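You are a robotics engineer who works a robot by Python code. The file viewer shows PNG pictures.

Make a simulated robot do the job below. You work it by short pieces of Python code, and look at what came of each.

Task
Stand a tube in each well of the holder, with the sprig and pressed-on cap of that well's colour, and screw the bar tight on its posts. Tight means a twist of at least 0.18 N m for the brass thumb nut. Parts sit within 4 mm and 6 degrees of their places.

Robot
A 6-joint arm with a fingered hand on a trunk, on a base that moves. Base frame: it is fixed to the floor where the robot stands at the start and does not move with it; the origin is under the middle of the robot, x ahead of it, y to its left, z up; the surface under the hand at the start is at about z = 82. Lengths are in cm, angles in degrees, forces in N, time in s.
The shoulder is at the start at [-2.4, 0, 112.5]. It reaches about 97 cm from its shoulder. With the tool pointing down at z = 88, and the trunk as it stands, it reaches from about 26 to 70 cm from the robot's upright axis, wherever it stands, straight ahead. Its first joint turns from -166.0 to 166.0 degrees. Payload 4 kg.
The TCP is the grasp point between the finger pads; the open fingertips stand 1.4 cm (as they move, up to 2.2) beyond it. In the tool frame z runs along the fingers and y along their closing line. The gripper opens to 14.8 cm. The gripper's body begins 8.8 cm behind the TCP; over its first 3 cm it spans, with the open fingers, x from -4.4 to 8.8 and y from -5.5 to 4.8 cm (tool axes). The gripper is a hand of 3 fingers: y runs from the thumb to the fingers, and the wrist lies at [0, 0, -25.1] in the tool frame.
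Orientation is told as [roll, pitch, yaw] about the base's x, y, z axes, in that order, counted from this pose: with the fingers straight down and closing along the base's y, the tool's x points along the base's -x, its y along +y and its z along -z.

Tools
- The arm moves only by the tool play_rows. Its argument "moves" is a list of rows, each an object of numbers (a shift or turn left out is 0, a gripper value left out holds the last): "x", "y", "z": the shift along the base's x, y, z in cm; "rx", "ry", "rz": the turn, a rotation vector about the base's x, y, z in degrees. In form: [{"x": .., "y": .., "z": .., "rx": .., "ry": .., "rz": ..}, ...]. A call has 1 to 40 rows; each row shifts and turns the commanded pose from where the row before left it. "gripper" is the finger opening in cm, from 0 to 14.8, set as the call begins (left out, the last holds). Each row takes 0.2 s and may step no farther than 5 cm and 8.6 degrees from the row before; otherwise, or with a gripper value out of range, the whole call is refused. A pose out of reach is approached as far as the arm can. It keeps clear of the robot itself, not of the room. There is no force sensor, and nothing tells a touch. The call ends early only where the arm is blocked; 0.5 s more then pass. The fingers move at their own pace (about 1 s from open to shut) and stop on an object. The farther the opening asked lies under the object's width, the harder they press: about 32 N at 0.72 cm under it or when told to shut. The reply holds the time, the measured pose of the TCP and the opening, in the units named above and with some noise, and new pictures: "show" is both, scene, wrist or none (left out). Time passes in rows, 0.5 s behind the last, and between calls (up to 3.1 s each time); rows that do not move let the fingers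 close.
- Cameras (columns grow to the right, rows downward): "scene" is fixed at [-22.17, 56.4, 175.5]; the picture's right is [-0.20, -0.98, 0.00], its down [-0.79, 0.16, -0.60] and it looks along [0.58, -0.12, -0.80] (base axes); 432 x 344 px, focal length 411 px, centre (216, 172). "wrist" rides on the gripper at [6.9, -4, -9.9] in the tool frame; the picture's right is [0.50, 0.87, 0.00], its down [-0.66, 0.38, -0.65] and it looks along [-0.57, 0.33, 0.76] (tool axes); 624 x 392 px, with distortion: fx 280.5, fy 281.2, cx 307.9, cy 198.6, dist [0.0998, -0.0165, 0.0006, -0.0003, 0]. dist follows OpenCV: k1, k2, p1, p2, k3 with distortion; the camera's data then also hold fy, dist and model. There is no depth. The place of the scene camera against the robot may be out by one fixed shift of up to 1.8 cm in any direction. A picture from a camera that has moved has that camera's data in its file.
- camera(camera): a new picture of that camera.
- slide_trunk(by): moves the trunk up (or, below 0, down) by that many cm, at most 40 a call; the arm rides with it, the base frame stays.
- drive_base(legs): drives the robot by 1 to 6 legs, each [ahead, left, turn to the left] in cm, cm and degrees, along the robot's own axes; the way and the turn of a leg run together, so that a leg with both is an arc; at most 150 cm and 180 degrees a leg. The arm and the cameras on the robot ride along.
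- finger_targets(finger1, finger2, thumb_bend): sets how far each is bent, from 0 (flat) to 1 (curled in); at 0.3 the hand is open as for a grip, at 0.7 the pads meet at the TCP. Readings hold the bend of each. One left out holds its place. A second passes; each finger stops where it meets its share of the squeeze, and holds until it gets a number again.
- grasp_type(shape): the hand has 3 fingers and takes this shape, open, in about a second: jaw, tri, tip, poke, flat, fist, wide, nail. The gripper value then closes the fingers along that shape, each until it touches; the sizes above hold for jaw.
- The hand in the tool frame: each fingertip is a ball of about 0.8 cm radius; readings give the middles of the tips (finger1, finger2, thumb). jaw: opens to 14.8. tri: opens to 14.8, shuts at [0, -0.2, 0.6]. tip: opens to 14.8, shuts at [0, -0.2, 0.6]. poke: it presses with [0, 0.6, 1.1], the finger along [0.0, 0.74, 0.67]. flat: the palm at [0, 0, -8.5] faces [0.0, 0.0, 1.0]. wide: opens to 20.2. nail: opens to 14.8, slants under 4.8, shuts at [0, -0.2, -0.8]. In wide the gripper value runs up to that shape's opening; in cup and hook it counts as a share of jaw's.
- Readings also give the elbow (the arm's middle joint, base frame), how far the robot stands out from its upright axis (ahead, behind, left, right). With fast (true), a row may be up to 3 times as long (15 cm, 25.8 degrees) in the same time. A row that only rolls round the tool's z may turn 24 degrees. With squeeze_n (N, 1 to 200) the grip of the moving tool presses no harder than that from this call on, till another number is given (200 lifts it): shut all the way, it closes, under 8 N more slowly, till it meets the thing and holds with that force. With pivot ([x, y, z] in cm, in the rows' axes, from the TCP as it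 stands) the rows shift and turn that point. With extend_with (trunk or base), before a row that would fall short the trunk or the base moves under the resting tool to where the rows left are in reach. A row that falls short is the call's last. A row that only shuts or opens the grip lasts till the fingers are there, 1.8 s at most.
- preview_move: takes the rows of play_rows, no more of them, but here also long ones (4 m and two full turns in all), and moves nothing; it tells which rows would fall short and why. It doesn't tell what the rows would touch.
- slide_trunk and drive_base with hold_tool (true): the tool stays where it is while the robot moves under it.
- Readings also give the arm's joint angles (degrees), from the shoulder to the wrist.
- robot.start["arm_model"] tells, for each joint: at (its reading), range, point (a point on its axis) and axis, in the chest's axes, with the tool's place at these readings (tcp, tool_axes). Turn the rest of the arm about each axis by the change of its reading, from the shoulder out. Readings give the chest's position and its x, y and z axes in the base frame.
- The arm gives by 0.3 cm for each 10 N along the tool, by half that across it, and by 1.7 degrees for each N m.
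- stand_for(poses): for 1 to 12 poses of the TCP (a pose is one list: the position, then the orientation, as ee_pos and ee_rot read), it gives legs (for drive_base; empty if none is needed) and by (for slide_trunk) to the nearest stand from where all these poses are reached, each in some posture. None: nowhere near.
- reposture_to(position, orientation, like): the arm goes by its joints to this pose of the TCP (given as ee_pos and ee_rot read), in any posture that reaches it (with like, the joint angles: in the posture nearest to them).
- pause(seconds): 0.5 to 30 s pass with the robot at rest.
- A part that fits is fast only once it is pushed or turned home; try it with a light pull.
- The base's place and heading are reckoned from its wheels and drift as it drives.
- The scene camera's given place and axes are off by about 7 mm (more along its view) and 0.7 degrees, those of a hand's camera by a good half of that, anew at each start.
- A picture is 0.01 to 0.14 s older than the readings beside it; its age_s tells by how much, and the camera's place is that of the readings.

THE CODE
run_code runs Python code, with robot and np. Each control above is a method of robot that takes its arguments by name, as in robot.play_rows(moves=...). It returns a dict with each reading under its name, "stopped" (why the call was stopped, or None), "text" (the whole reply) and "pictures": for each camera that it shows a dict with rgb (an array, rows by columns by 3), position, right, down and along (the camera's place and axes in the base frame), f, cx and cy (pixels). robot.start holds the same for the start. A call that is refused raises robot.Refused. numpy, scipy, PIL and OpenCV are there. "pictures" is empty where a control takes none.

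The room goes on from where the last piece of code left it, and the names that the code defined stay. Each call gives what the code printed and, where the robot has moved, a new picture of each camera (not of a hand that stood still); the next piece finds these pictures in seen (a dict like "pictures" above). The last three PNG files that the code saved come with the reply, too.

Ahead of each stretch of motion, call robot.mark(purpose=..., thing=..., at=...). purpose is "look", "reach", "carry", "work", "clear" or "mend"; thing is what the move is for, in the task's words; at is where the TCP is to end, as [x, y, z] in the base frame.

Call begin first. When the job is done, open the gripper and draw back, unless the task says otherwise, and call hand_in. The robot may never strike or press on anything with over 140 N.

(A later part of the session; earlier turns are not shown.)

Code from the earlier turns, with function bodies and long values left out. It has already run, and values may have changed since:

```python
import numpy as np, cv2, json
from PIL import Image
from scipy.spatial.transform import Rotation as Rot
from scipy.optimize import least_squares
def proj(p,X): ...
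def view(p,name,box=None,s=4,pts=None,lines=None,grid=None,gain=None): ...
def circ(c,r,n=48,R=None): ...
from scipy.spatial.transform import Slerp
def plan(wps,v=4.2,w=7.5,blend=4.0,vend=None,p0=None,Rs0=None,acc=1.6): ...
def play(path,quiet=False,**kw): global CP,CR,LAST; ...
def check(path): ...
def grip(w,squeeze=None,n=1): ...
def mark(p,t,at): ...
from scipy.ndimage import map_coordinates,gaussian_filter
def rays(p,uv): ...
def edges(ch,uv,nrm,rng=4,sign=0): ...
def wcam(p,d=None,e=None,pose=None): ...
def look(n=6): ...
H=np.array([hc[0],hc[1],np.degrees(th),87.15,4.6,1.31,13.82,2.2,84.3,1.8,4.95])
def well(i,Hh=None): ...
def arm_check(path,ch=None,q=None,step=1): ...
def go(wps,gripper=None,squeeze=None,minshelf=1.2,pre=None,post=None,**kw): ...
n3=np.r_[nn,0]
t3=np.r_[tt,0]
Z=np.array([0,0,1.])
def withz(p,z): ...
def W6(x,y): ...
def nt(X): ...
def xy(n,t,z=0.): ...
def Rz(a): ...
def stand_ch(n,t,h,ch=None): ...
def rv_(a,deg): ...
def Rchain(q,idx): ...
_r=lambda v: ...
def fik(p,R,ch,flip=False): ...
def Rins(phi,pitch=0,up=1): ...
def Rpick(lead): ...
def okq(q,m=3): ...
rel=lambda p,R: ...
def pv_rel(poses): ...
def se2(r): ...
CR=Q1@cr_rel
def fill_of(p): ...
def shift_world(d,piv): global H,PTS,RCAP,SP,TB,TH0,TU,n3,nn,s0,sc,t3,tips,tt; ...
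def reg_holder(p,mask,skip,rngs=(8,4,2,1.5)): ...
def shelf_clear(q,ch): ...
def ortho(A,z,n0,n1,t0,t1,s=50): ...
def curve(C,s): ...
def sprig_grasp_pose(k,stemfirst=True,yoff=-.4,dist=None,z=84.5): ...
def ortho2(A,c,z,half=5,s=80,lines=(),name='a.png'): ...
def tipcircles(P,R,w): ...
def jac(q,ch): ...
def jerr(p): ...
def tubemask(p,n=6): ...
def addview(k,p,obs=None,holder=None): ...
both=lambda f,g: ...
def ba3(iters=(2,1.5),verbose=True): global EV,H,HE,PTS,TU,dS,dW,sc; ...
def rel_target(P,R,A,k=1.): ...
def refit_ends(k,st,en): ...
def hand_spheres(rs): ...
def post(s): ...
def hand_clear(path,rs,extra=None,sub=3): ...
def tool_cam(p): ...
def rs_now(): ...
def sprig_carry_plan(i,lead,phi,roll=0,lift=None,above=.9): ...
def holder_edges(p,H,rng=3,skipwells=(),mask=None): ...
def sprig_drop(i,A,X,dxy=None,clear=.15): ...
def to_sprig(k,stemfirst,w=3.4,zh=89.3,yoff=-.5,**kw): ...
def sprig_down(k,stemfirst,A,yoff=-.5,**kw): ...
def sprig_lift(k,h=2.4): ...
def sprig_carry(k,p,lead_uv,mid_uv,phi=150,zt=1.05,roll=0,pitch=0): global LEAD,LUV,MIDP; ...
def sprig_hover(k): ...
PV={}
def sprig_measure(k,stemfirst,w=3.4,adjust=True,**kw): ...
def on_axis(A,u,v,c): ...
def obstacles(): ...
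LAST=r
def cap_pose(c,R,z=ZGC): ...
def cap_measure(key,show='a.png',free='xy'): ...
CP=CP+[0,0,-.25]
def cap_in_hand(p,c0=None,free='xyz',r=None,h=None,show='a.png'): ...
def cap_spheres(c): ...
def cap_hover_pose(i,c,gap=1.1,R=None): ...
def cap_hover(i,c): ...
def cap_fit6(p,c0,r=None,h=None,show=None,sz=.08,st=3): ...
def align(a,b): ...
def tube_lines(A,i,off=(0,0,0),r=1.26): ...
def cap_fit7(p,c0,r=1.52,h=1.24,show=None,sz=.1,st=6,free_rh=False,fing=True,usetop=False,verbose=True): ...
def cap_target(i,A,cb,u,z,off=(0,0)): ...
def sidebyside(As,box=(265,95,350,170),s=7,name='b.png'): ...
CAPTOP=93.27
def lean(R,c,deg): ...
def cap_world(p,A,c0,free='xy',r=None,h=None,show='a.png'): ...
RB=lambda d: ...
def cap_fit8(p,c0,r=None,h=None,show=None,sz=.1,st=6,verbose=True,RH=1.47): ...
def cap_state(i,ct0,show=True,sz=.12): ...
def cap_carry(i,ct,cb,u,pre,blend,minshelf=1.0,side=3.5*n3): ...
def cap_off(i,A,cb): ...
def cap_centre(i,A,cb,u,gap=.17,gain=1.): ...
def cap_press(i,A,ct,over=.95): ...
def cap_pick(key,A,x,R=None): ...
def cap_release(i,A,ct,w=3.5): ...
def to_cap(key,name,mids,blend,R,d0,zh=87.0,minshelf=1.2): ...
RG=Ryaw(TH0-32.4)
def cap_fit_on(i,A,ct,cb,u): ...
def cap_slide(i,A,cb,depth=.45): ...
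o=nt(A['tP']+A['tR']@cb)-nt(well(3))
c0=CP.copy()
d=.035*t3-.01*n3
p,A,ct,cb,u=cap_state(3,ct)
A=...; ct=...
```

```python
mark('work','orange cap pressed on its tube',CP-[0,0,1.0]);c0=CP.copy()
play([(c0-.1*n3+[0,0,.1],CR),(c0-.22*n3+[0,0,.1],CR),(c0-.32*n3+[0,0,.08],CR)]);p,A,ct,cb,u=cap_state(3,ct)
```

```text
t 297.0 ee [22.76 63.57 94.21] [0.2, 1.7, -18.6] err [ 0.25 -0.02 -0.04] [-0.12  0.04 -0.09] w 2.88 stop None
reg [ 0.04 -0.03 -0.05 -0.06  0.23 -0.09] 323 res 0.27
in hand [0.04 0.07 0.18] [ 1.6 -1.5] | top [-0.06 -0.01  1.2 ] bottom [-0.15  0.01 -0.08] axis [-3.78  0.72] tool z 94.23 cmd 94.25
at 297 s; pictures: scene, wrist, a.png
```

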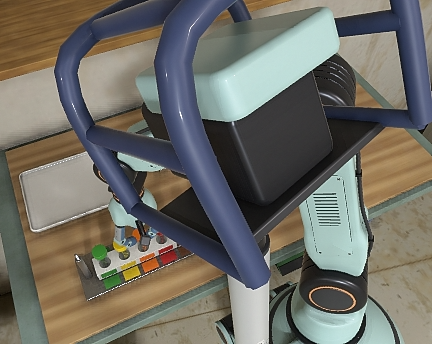

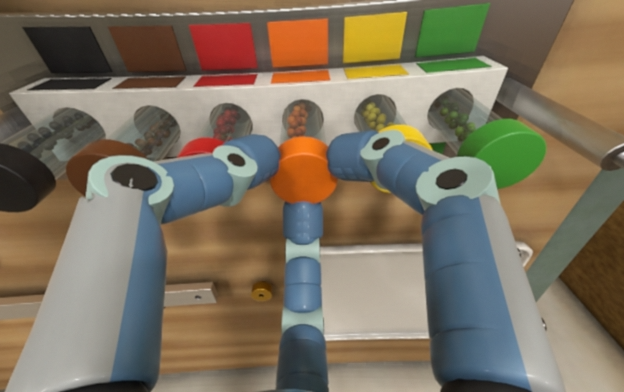

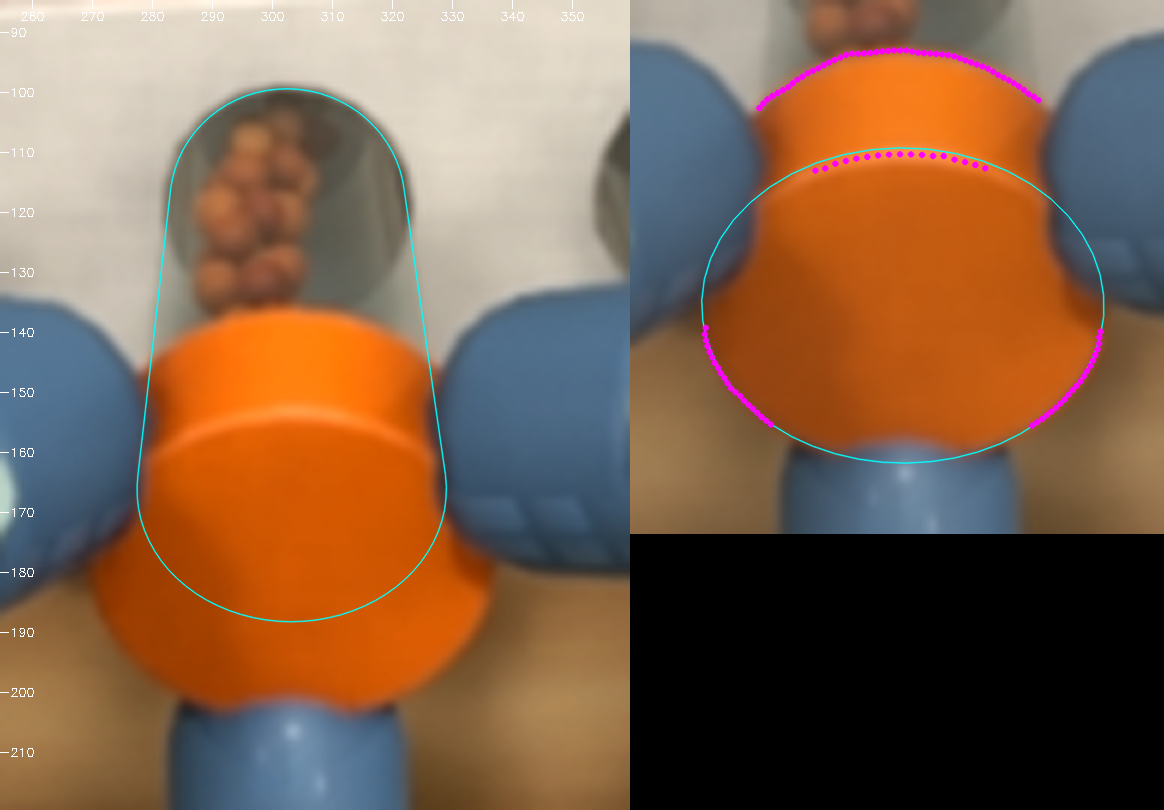

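```python
c0=CP.copy()
play([(c0-.07*n3+[0,0,.12],CR),(c0-.13*n3+[0,0,.17],CR),(c0-.13*n3+[0,0,0],CR),(c0-.05*n3+[0,0,-.2],CR)]);p,A,ct,cb,u=cap_state(3,ct)
```

```text
t 298.3 ee [22.51 63.59 93.8 ] [0.2, 1.7, -18.6] err [ 0.05  0.01 -0.25] [-0.12  0.04 -0.09] w 2.88 stop None
reg [ 0.09 -0.02 -0.04 -0.06  0.22 -0.06] 319 res 0.27
in hand [0.07 0.05 0.24] [0.5 0.1] | top [-0.21 -0.07  0.7 ] bottom [-0.25 -0.04 -0.59] axis [-2.04  1.41] tool z 93.79 cmd 94.05
at 298 s; pictures: scene, wrist, a.png
```

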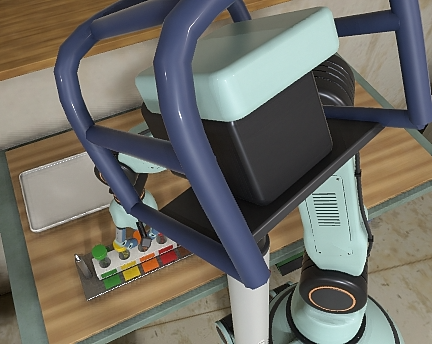

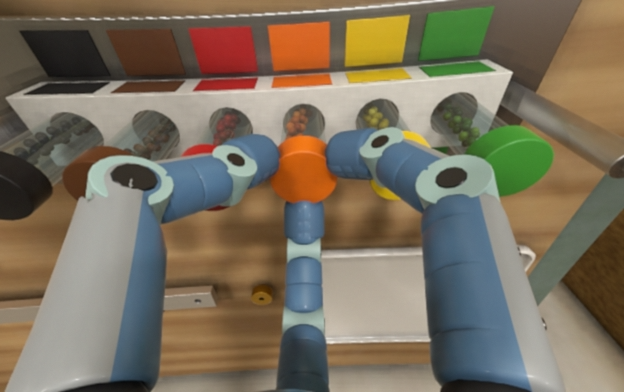

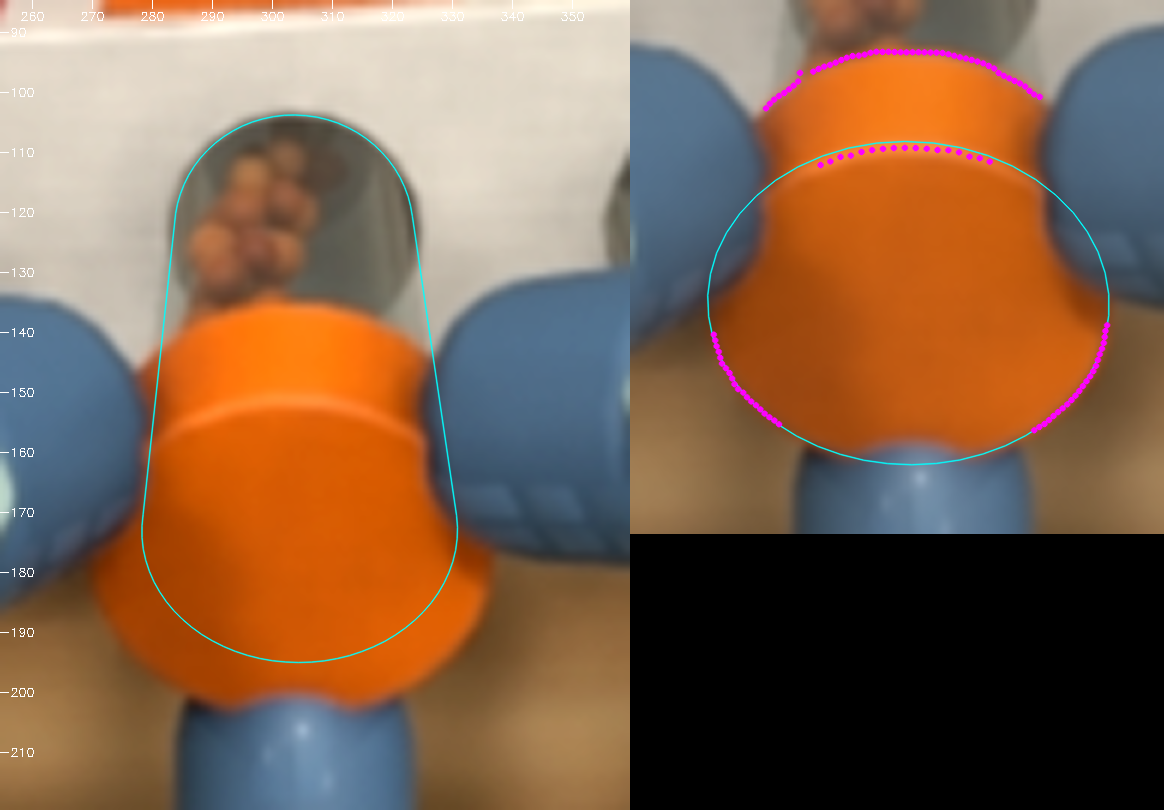

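```python
Q=Slerp([0,1],Rot.from_matrix([np.eye(3),align(A['tR']@u,-Z)]))(.5).as_matrix();c0=CP.copy();d=.26*n3+.05*t3
top=A['tP']+A['tR']@ct;dz=top[2]-CAPTOP+.95;Rn=Q@CR
play([(c0+d*.7,Rn),(c0+d-[0,0,.15*dz],Rn)]+[(c0+d-[0,0,dz*f],Rn) for f in(.45,.75,.92,1)])
p,Ap,ct,cb,u=cap_state(3,ct-[0,0,.3],sz=.3);z=(Ap['tP']+Ap['tR']@ct)[2];print(z)
if z<CAPTOP+.17:
    c0=CP.copy();play([(c0+[0,0,z],CR) for z in(.6,1.1,1.4)])
    p,A,ct,cb,u=cap_state(3,ct+[0,0,.08],sz=.3,show=False);sidebyside([Ap,A],name='b.png')
```

```text
t 299.8 ee [22.69 63.8  93.1 ] [0.5, 0.7, -18.5] err [-0.01  0.11  0.29] [0.28 0.16 0.01] w 2.92 stop None
reg [ 0.13 -0.   -0.02 -0.02  0.28 -0.14] 308 res 0.32
in hand [ 0.12  0.02 -0.22] [-1.7 -1.1] | top [0.01 0.07 0.44] bottom [ 0.01  0.05 -0.85] axis [ 0.22 -1.03] tool z 93.06 cmd 92.81
93.28812855576355
t 300.8 ee [22.63 63.75 94.03] [0.5, 0.6, -18.5] err [-0.07  0.06 -0.18] [0.25 0.06 0.01] w 2.81 stop None
reg [ 0.09 -0.01 -0.11 -0.09  0.29 -0.06] 314 res 0.27
in hand [ 0.13  0.   -0.07] [-2.6 -1.7] | top [-0.09  0.04  1.23] bottom [-0.08 -0.01 -0.06] axis [ 0.63 -2.08] tool z 94.01 cmd 94.21
at 301 s; pictures: scene, wrist, a.png, b.png
```

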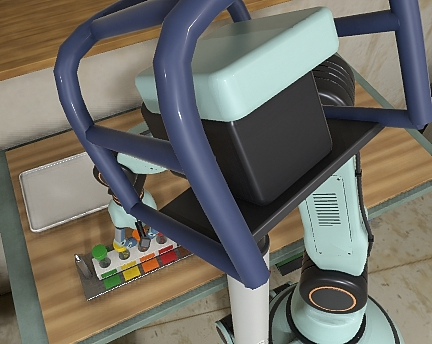

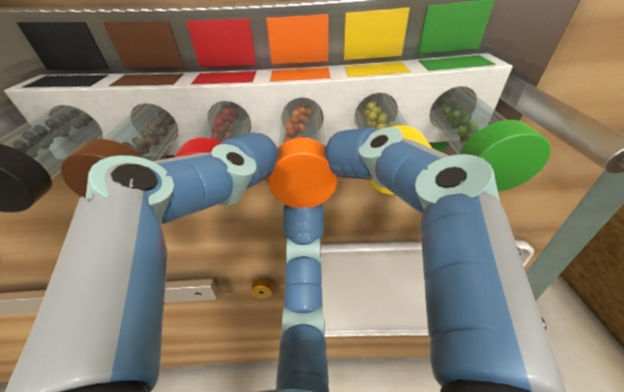

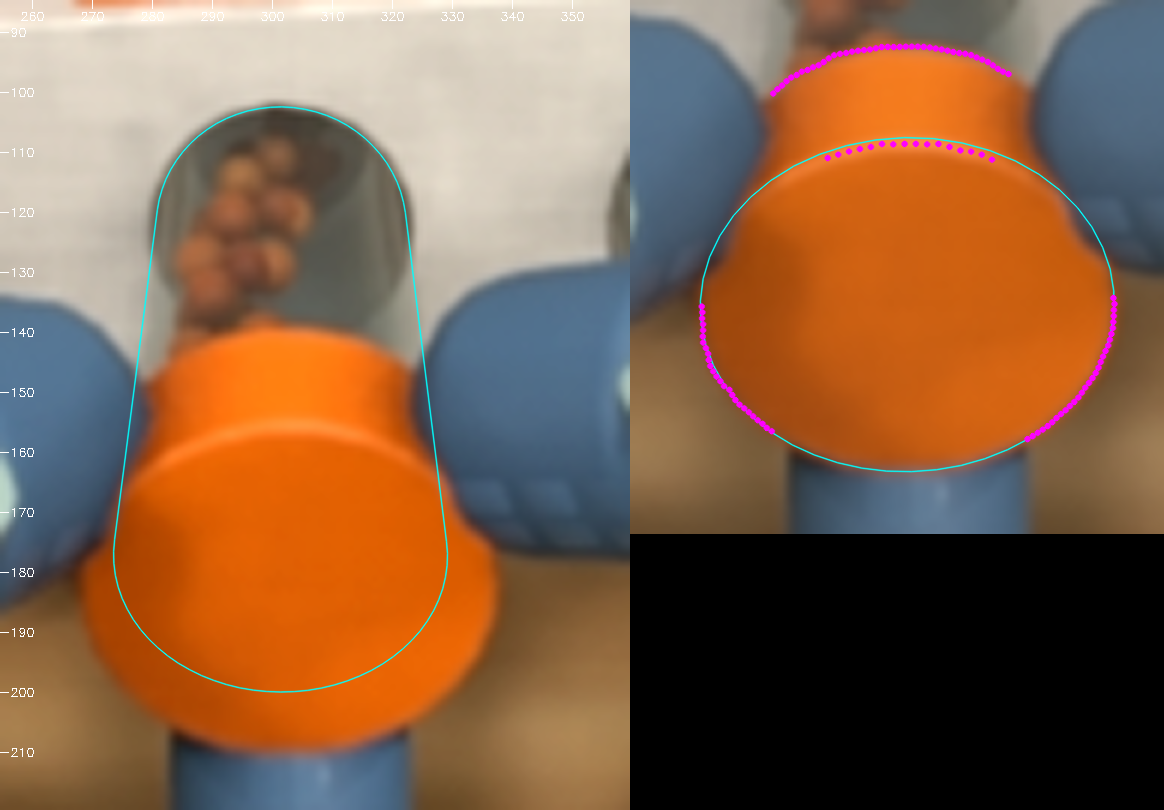

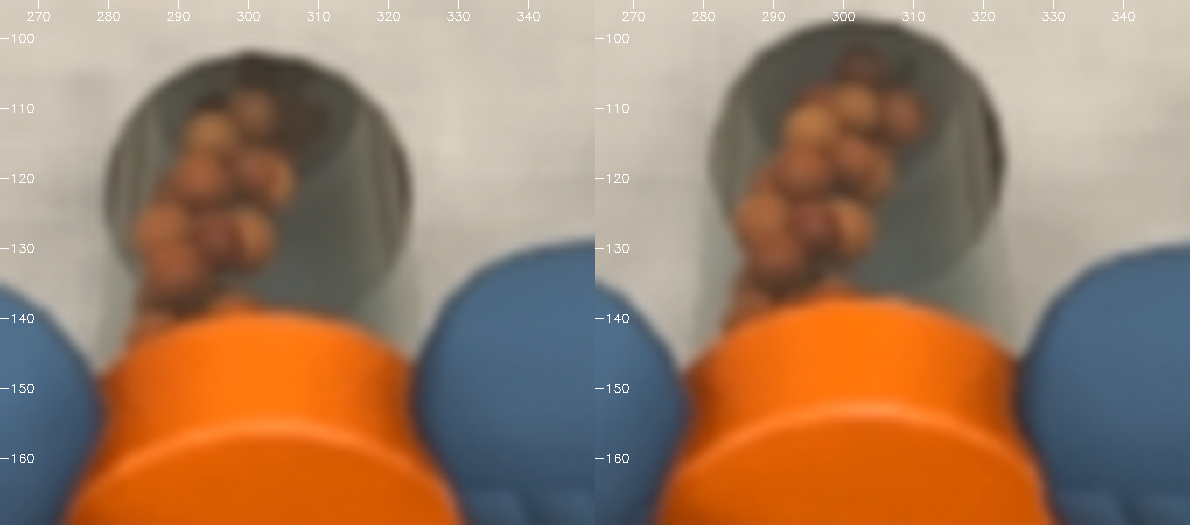

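```python
d0=cap_release(3,A,ct)
a=wcam(PV['low']);b=wcam(PV['over']);k=wcam(PV['kl'])
ims=[]
for v,box in((a,(215,205,305,275)),(b,(225,125,315,195)),(k,(165,315,255,385))):ims.append(view(v,None,box,6,grid=10))
Image.fromarray(np.vstack([np.hstack(ims[:2]),np.hstack([ims[2],ims[2]*0])])).save('a.png')
ortho2(b,PTS['barhole']-1.0*t3,85.39,half=3.5,s=110,name='c.png')
```

```text
t 301.7 ee [22.66 63.82 93.26] [0.3, 0.7, -18.6] err [-0.1   0.14 -0.16] [ 0.09  0.22 -0.09] w 2.81 stop None
t 302.4 ee [22.66 63.82 93.26] [0.3, 0.7, -18.6] err [-0.1   0.14 -0.16] [ 0.09  0.22 -0.09] w 3.36 stop None
reg [ 0.05 -0.06 -0.09 -0.05  0.3  -0.05] 309 res 0.33
released [-0.04  0.01 93.27] [ 0.57 -1.38] {'red': -0.02, 'orange': -0.17, 'yellow': -0.12, 'low z': 91.77}
at 302 s; pictures: scene, wrist, b.png, a.png, c.png
```

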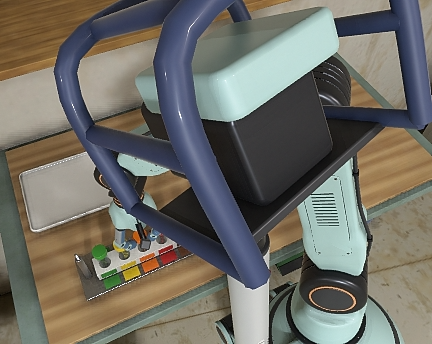

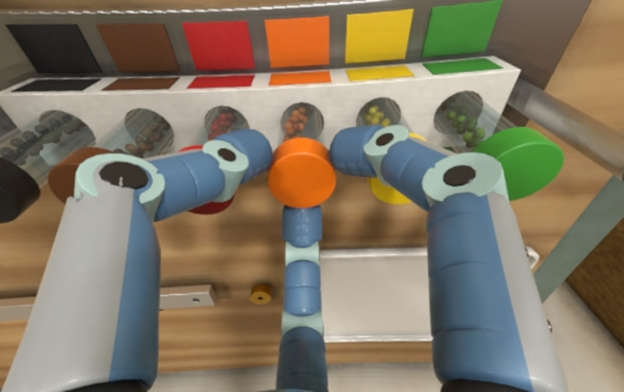

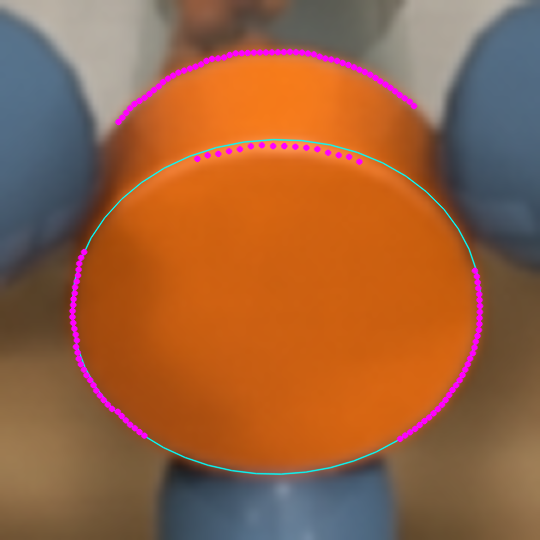

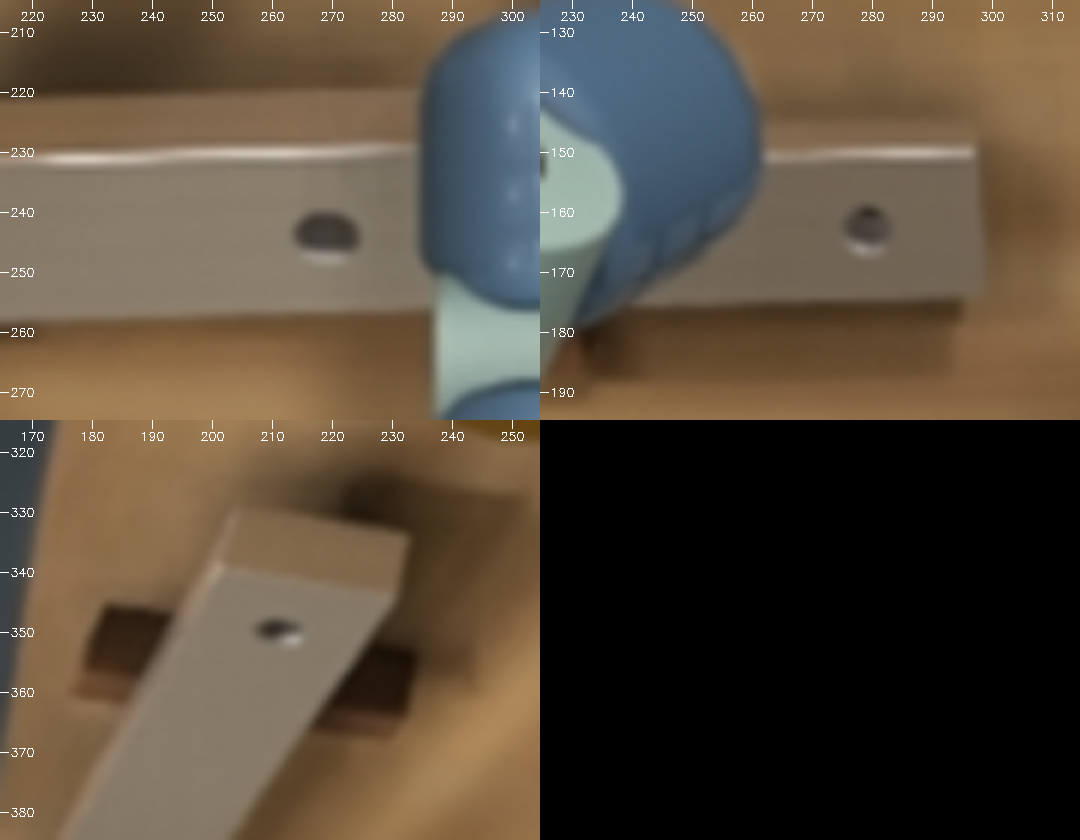

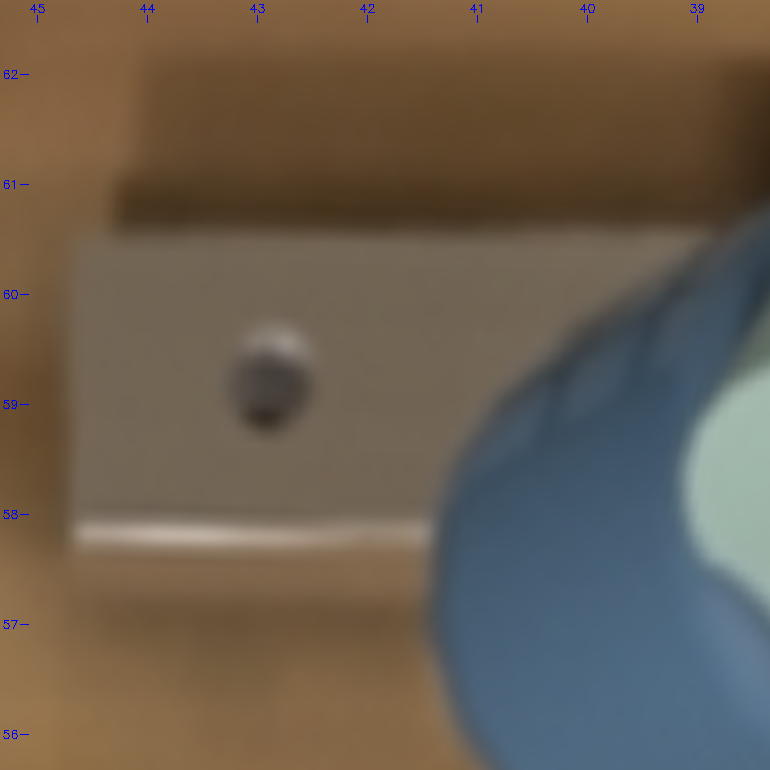

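```python
BW_,BT_,BL_=2.8,1.0,35.6
bx=PTS['barhole']-PTS['barhole2'];bx[2]=0;bx/=np.linalg.norm(bx);BC=(PTS['barhole']+PTS['barhole2'])/2
RBAR=np.stack([bx,np.cross(-Z,bx),-Z],1)
P=withz(BC,88.0)-RBAR@np.array([0.05,-.75,0]);sl=Slerp([0,1],Rot.from_matrix([RG,RBAR]))
wps=[(CP+[0,0,3.6]+d0*.5,RG),(xy(47,49,96.8),sl(.25).as_matrix()),(withz(P-1.5*n3+3*t3,90.5),sl(.95).as_matrix()),(P,RBAR)];bl=[1.4,5,2.5]
path=plan(wps,blend=bl,vend=.8);print(len(path),arm_check(path),hand_clear(path[:2],[2.9]*3),hand_clear(path[2:],[3.65]*3))
mark('reach','bar',withz(P,85.55))
t=check(path);assert t.startswith('every')
play(path[:2],quiet=True) if False else None
print([np.round(nt(a),1).tolist() for a,b in path[:5]],hand_clear(path[:1],[3.65]*3),hand_clear(path[1:2],[3.65]*3))
```

```text
14 {'ok': True, 'shelf': np.float64(3.701027715090783), 'qmin': array([-47.08,   2.64,   0.  , 100.63,  -9.66,  48.89,  -6.21]), 'qmax': array([  3.2 ,  19.68,   0.  , 117.12,   0.79,  55.97,  -0.  ]), 'qend': array([  3.2 ,  19.68,   0.  , 100.63,   0.79,  48.89,  -0.91]), 'dq': np.float64(6.047261007773756)} {'red': 0.33, 'orange': 0.56, 'yellow': 0.3, 'low z': 92.98} {'low z': 86.55}
[[37.4, 56.3, 94.4], [37.6, 56.1, 96.7], [40.5, 53.9, 97.0], [43.8, 51.4, 96.9], [46.7, 48.6, 96.5]] {'red': 0.19, 'orange': 1.26, 'yellow': 0.07, 'low z': 92.97} {'low z': 95.22}
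at 302 s; pictures: scene, wrist
```

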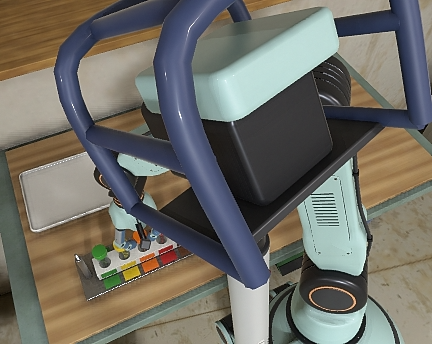

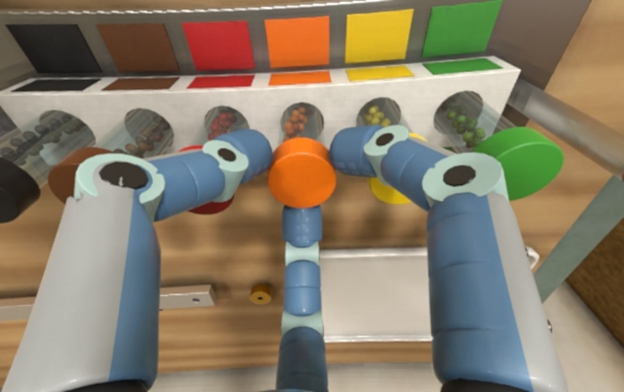

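```python
go(wps,blend=bl,vend=.8,gripper=4.0)
def bar_edges(c,R):
    """c top centre, R columns: along, across, down"""
    L,Wd=BL_/2,BW_/2;f=lambda x,y,z:c+R@np.array([x,y,z]);xs=np.linspace(-L,L,60)
    return [np.array([f(x,y,z) for x in xs]) for y,z in((-Wd,0),(Wd,0),(-Wd,BT_))]+[np.array([f(-L,y,0) for y in(-Wd,Wd)]),circ(f(-16,0,0),.38,24,R)]
def draw_bar(A,c,R,name='a.png',box=None,s=2):
    ls=[]
    for L in bar_edges(c,R):
        L=L[((L-A['position'])@A['along'])>6.5]
        if len(L)>1:ls.append(proj(A,L))
    return view(A,name,box,s,lines=ls,grid=20)
p=look(10);A=wcam(p);PV['bh']=p;draw_bar(A,BC,RBAR,box=(130,0,470,392),s=3);print(A['tP'],P)
```

```text
t 305.7 ee [51.67 40.31 87.9 ] [-0.1, 0.4, -75.8] err [-0.14 -0.1  -0.1 ] [0.36 0.19 0.09] w 3.92 stop None
[51.79 40.38 87.86] [51.81 40.41 88.  ]
at 306 s; pictures: scene, wrist, a.png
```

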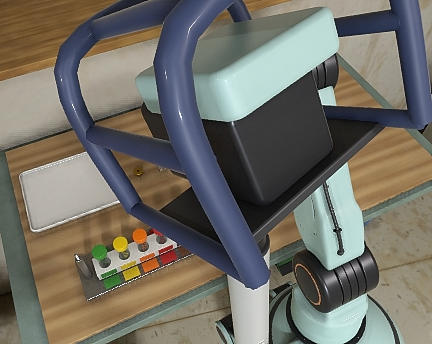

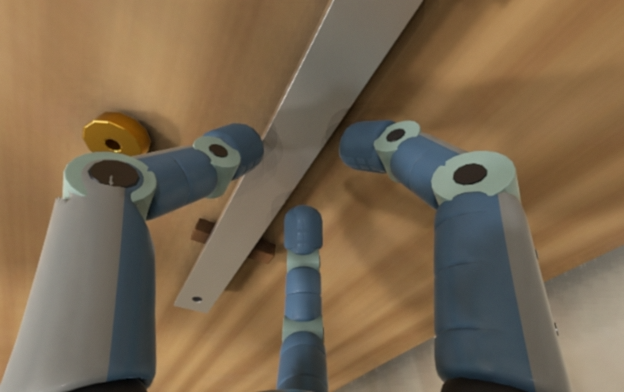

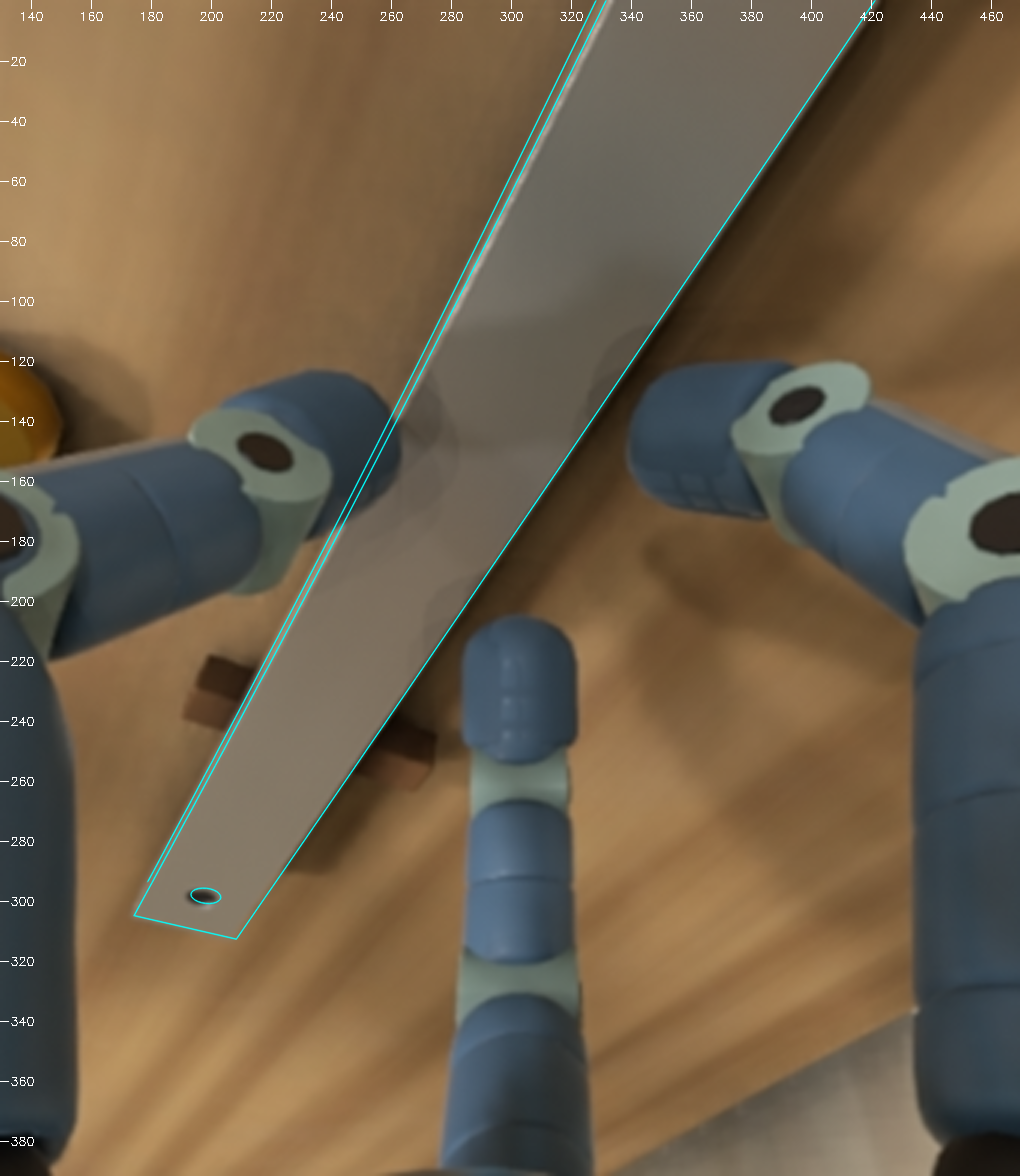

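```python
Pg=withz(BC,85.58)-RBAR@np.array([0.05,-.8,0]);T=CP+(Pg-A['tP'])
go([(withz(T,T[2]+1.3),RBAR),(T,RBAR)],v=1.4,acc=.5,vend=.3,blend=.5,gripper=5.7)
p=look(10);A=wcam(p);PV['bg0']=p;draw_bar(A,BC,RBAR,box=(130,0,470,392),s=3);print(A['tP']-Pg,LAST['fingertips'])
```

```text
t 306.9 ee [52.1  40.34 85.75] [-0.1, 0.3, -75.8] err [ 0.22 -0.11  0.03] [0.27 0.17 0.09] w 5.6 stop None
[0.19 0.01 0.1 ] [[3.22, 1.82, 0.6], [-3.13, 1.84, 0.51], [0.05, -3.58, 0.56]]
at 307 s; pictures: scene, wrist, a.png
```

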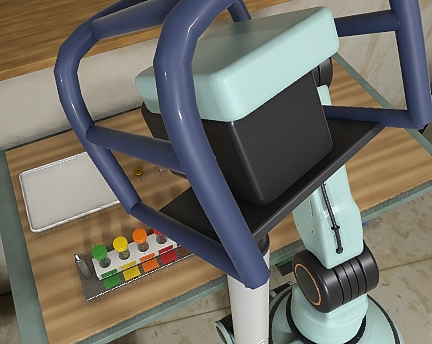

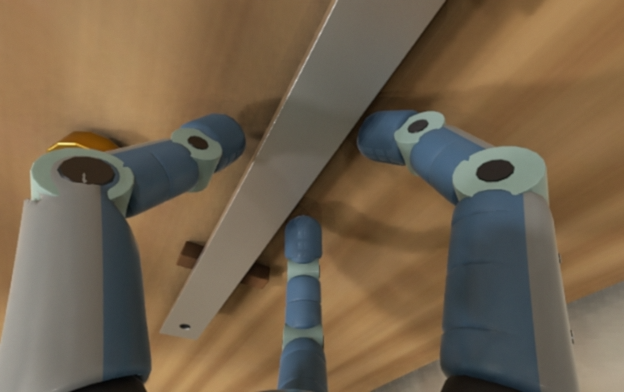

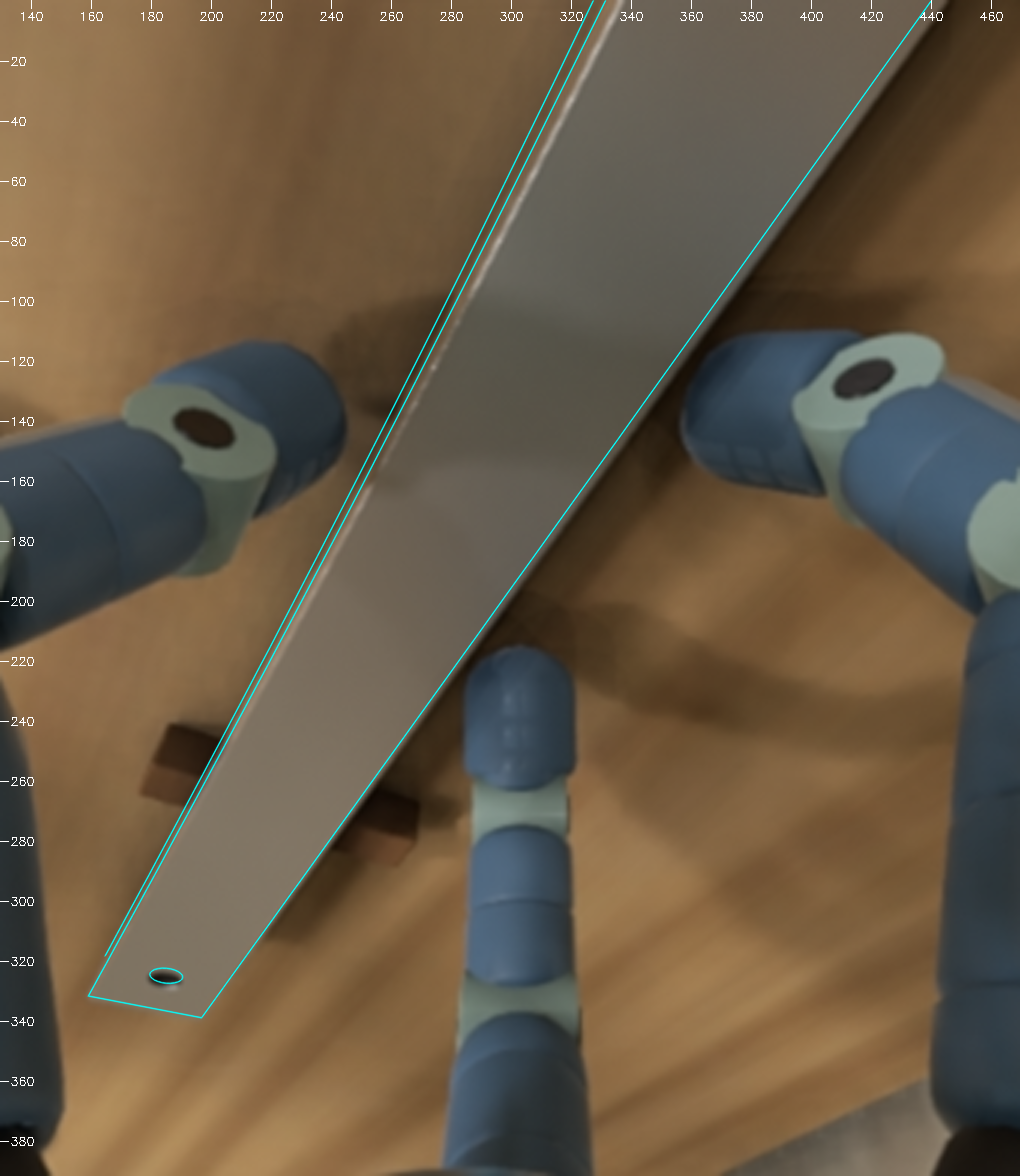

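```python
def fingermask(p):
    im=p['rgb'].astype(float);m=((im[...,2]>im[...,0]+6)|((im[...,1]>im[...,0]+6)))
    return cv2.dilate(cv2.morphologyEx(m.astype(np.uint8),cv2.MORPH_OPEN,np.ones((3,3))),np.ones((9,9)))>0
def bar_fit(p,c0,R0,sig=(.3,.3,.15,1.,1.,1.),W2=None,show='a.png',rngs=(7,3,2),hole=None,verbose=True,wnear=1.):
    """pose in the tool frame; c = top centre, R columns along, across, down"""
    At=tool_cam(p);ch=p['rgb'].astype(float);lum=ch.mean(2);FM=fingermask(p);x=np.zeros(6);W2=W2 or BW_/2
    pose=lambda x:(c0+x[:3],Rot.from_rotvec(np.radians(x[3:6])).as_matrix()@R0)
    def line_res(c,R,y,z,uv,dirn=0):
        a=c+R@np.array([0,y,z]) if dirn==0 else c+R@np.array([y,0,z]);nrm=np.cross(a-At['position'],R[:,dirn]);nrm/=np.linalg.norm(nrm);d=rays(At,uv);return (d@nrm)/(d@At['along'])*At['f']
    for rng in rngs:
        c,R=pose(x);obs=[]
        for y,ridge in((W2,0),(-W2+.04,1)):
            xs=np.r_[np.linspace(-17.3,-6,35),np.linspace(-5.8,6.2,60)];X=c+xs[:,None]*R[:,0]+y*R[:,1];uv=proj(At,X);T=proj(At,X+.1*R[:,0])-uv;N=np.c_[-T[:,1],T[:,0]];N/=np.linalg.norm(N,axis=1)[:,None]
            ok=(uv[:,1]>4)&(uv[:,1]<386);uv,N=uv[ok],N[ok];ok=~FM[uv[:,1].astype(int),uv[:,0].astype(int)];uv,N=uv[ok],N[ok]
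            if not ridge:E,st=edges(ch,uv,N,rng);E=E[st>2.5]
            else:
                t_=np.arange(-rng,rng+.01,.2);Q=uv[:,None]+t_[None,:,None]*N[:,None];g=lambda o:map_coordinates(lum,[(Q+o*N[:,None])[...,1],(Q+o*N[:,None])[...,0]],order=3,mode='nearest')
                G=gaussian_filter(g(0)-np.maximum(g(2.5),g(-2.5)),(0,1.5));k=G.argmax(1);E=Q[np.arange(len(k)),k][(G.max(1)>3)&(k>0)&(k<len(t_)-1)]
            obs.append((y,E))
        u=proj(At,c-16*R[:,0])[0]
        if hole is None:
            i0,j0=int(round(u[1])),int(round(u[0]));w=lum[i0-6:i0+7,j0-9:j0+10];k=np.unravel_index(gaussian_filter(w,1).argmin(),w.shape);i0+=k[0]-6;j0+=k[1]-9
            w=lum[i0-5:i0+6,j0-9:j0+10];dk=np.clip(np.median(w)-w-.25*(np.median(w)-w.min()),0,None);yy,xx=np.mgrid[i0-5:i0+6,j0-9:j0+10];hu=np.array([(dk*xx).sum(),(dk*yy).sum()])/dk.sum()
        else:hu=np.array(hole)
        def f(x):
            c,R=pose(x);r=[line_res(c,R,y,0,E)/(.9 if y>0 else 1.2/wnear) for y,E in obs if len(E)]
            return np.concatenate(r+[(proj(At,c-16*R[:,0])[0]-hu-HOFF)/[.2,.2],x/np.array(sig)])
        s=least_squares(f,x,loss='soft_l1',x_scale=.1);x=s.x
    c,R=pose(x)
    if verbose:print('bar in tool',np.round(c,2),'rot',np.round(Rot.from_matrix(R).as_rotvec(degrees=True),2),'n',[len(E) for y,E in obs],'res',[np.median(np.abs(line_res(c,R,y,0,E))).round(2) for y,E in obs if len(E)],'hole',hu.round(2))
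    if show:view(At,show,(140,0,470,360),3,pts=np.concatenate([E for y,E in obs]+[hu[None]]),lines=[proj(At,L[((L-At['position'])@At['along'])>6.5]) for L in bar_edges(c,R)],grid=20)
    return c,R
HOFF=np.array([.2,.3])
for k in('bh','bg0'):
    a=wcam(PV[k]);c,R=bar_fit(PV[k],a['tR'].T@(BC-a['tP']),a['tR'].T@RBAR,sig=(.1,.3,.3,.2,.3,.5));Rw=a['tR']@R;print('   world',nt(a['tP']+a['tR']@c),np.round(Rot.from_matrix(RBAR.T@Rw).as_rotvec(degrees=True),2))
```

```text
bar in tool [ 0.11 -0.76  2.3 ] rot [-0.14 -0.05  0.31] n [95, 65] res [np.float64(0.06), np.float64(0.19)] hole [196.34 298.53]
   world [59.2  26.88 85.57] [-0.02  0.26  0.2 ]
bar in tool [ 0.09 -0.93  0.16] rot [-0.09 -0.15  0.4 ] n [92, 80] res [np.float64(0.07), np.float64(0.19)] hole [183.98 325.78]
   world [59.3  26.84 85.52] [-0.01  0.13  0.21]
at 307 s; pictures: a.png
```

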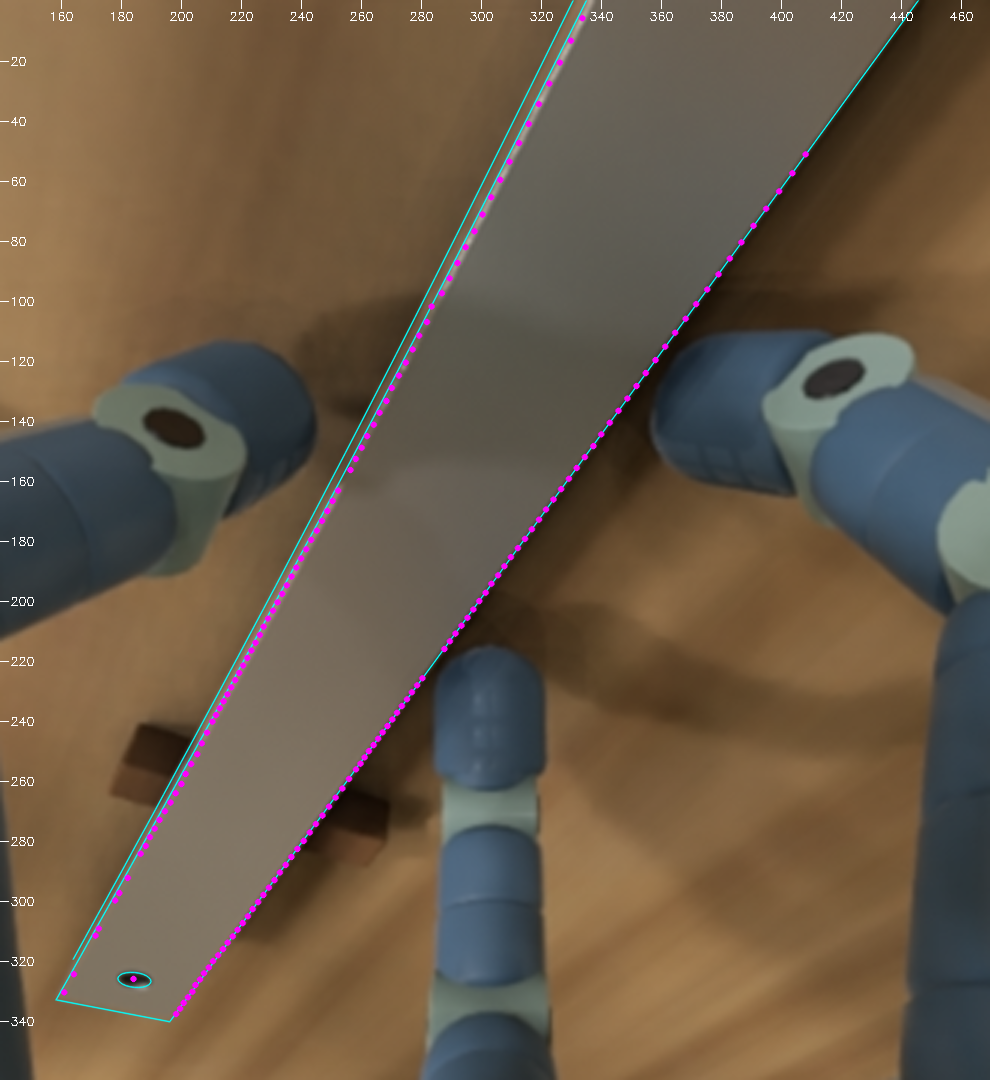

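```python
BW_=2.83
a=wcam(PV['bg0']);cB0,RB0=bar_fit(PV['bg0'],a['tR'].T@(withz(BC,85.42)-a['tP']),a['tR'].T@RBAR,sig=(.1,.3,.3,.2,.3,.5),show=None)
r=grip(0,squeeze=35,n=2);print(r['fingertips'])
p=look(10);PV['bg1']=p;cB,RB_=bar_fit(p,cB0,RB0,sig=(.05,.3,.3,1,1,1))
```

```text
bar in tool [ 0.01 -0.91  0.26] rot [-0.05 -0.35  0.46] n [92, 79] res [np.float64(0.06), np.float64(0.19)] hole [183.98 325.78]
t 308.4 ee [52.12 40.35 85.77] [-0.1, 0.3, -75.8] err [ 0.24 -0.1   0.05] [0.27 0.17 0.09] w 3.59 stop None
[[1.59, 1.05, 0.49], [-2.04, 1.15, 0.56], [0.04, -3.09, 0.6]]
bar in tool [-0.   -0.95  0.26] rot [ 0.13 -0.33  0.15] n [75, 78] res [np.float64(0.05), np.float64(0.19)] hole [184.67 325.82]
at 308 s; pictures: scene, wrist, a.png
```

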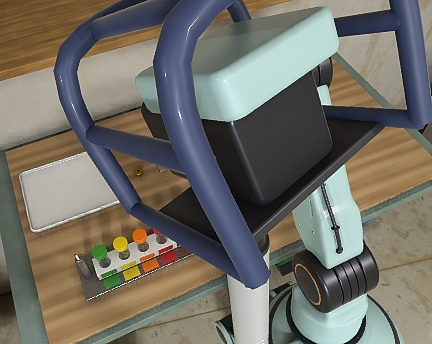

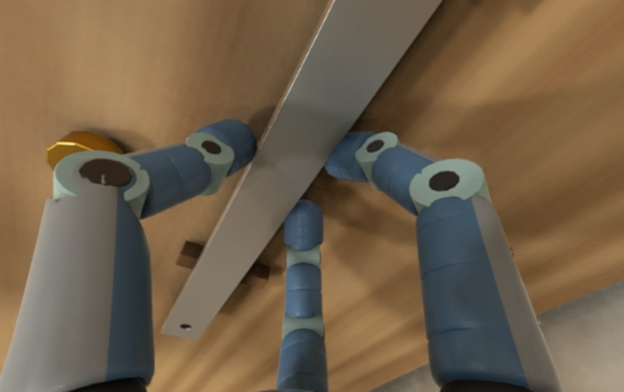

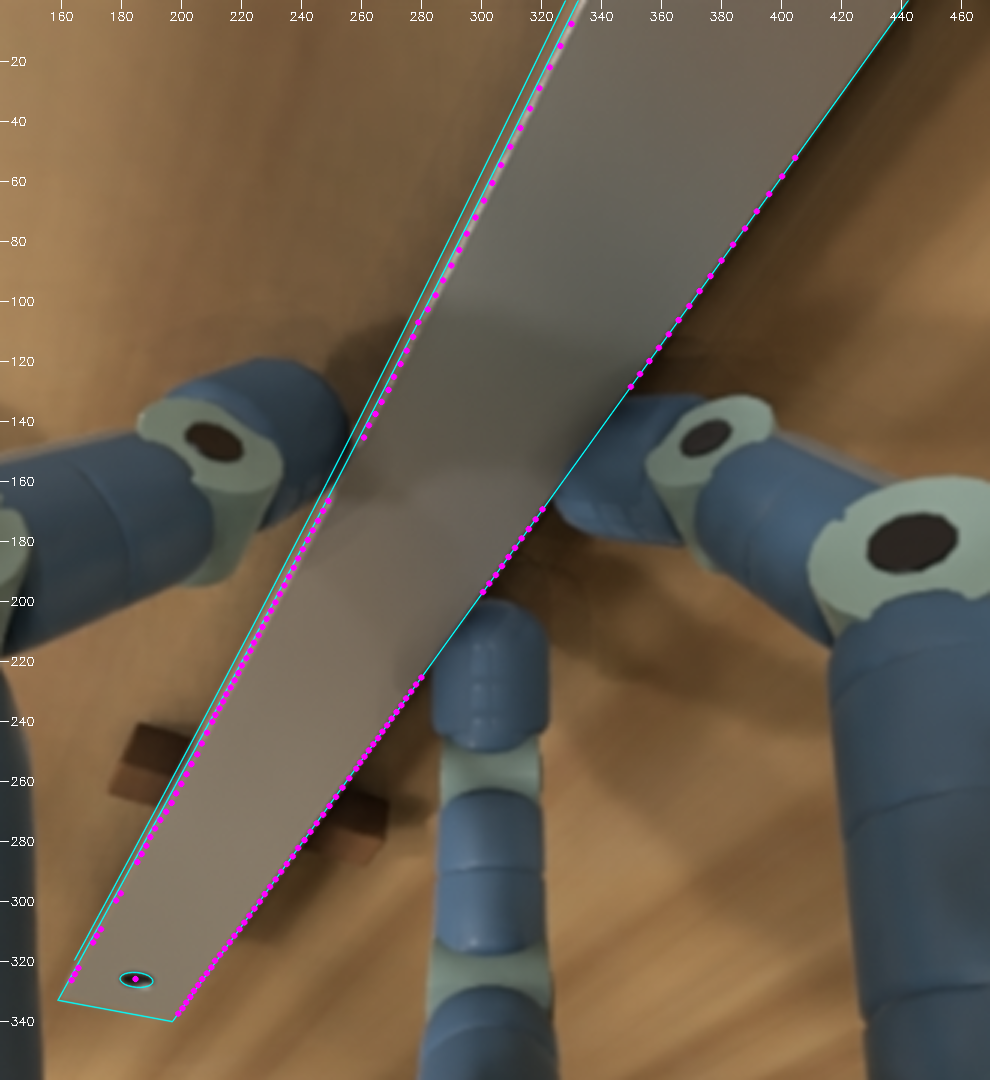

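```python
mark('carry','bar onto its posts',withz(H[:2],94.7));c0=CP.copy()
play([(c0+[0,0,z]-n3*max(0,z-1)*.5,CR) for z in(.2,.7,1.6,2.6,3.2)])
p=look(10);PV['bl']=p;print(LAST['fingertips']);cB,RB_=bar_fit(p,cB,RB_,sig=(.05,.3,.3,2,2,2),rngs=(10,4,2))
```

```text
t 309.9 ee [50.75 40.1  88.91] [0.0, 0.3, -75.8] err [-0.06 -0.09 -0.01] [0.29 0.07 0.09] w 3.2 stop None
[[0.32, 0.95, 0.03], [-0.66, 0.93, -0.01], [-0.05, -2.8, 0.49]]
bar in tool [-0.   -0.97  0.04] rot [-1.26  1.99  2.44] n [75, 70] res [np.float64(0.13), np.float64(0.19)] hole [177.67 317.78]
at 310 s; pictures: scene, wrist, a.png
```

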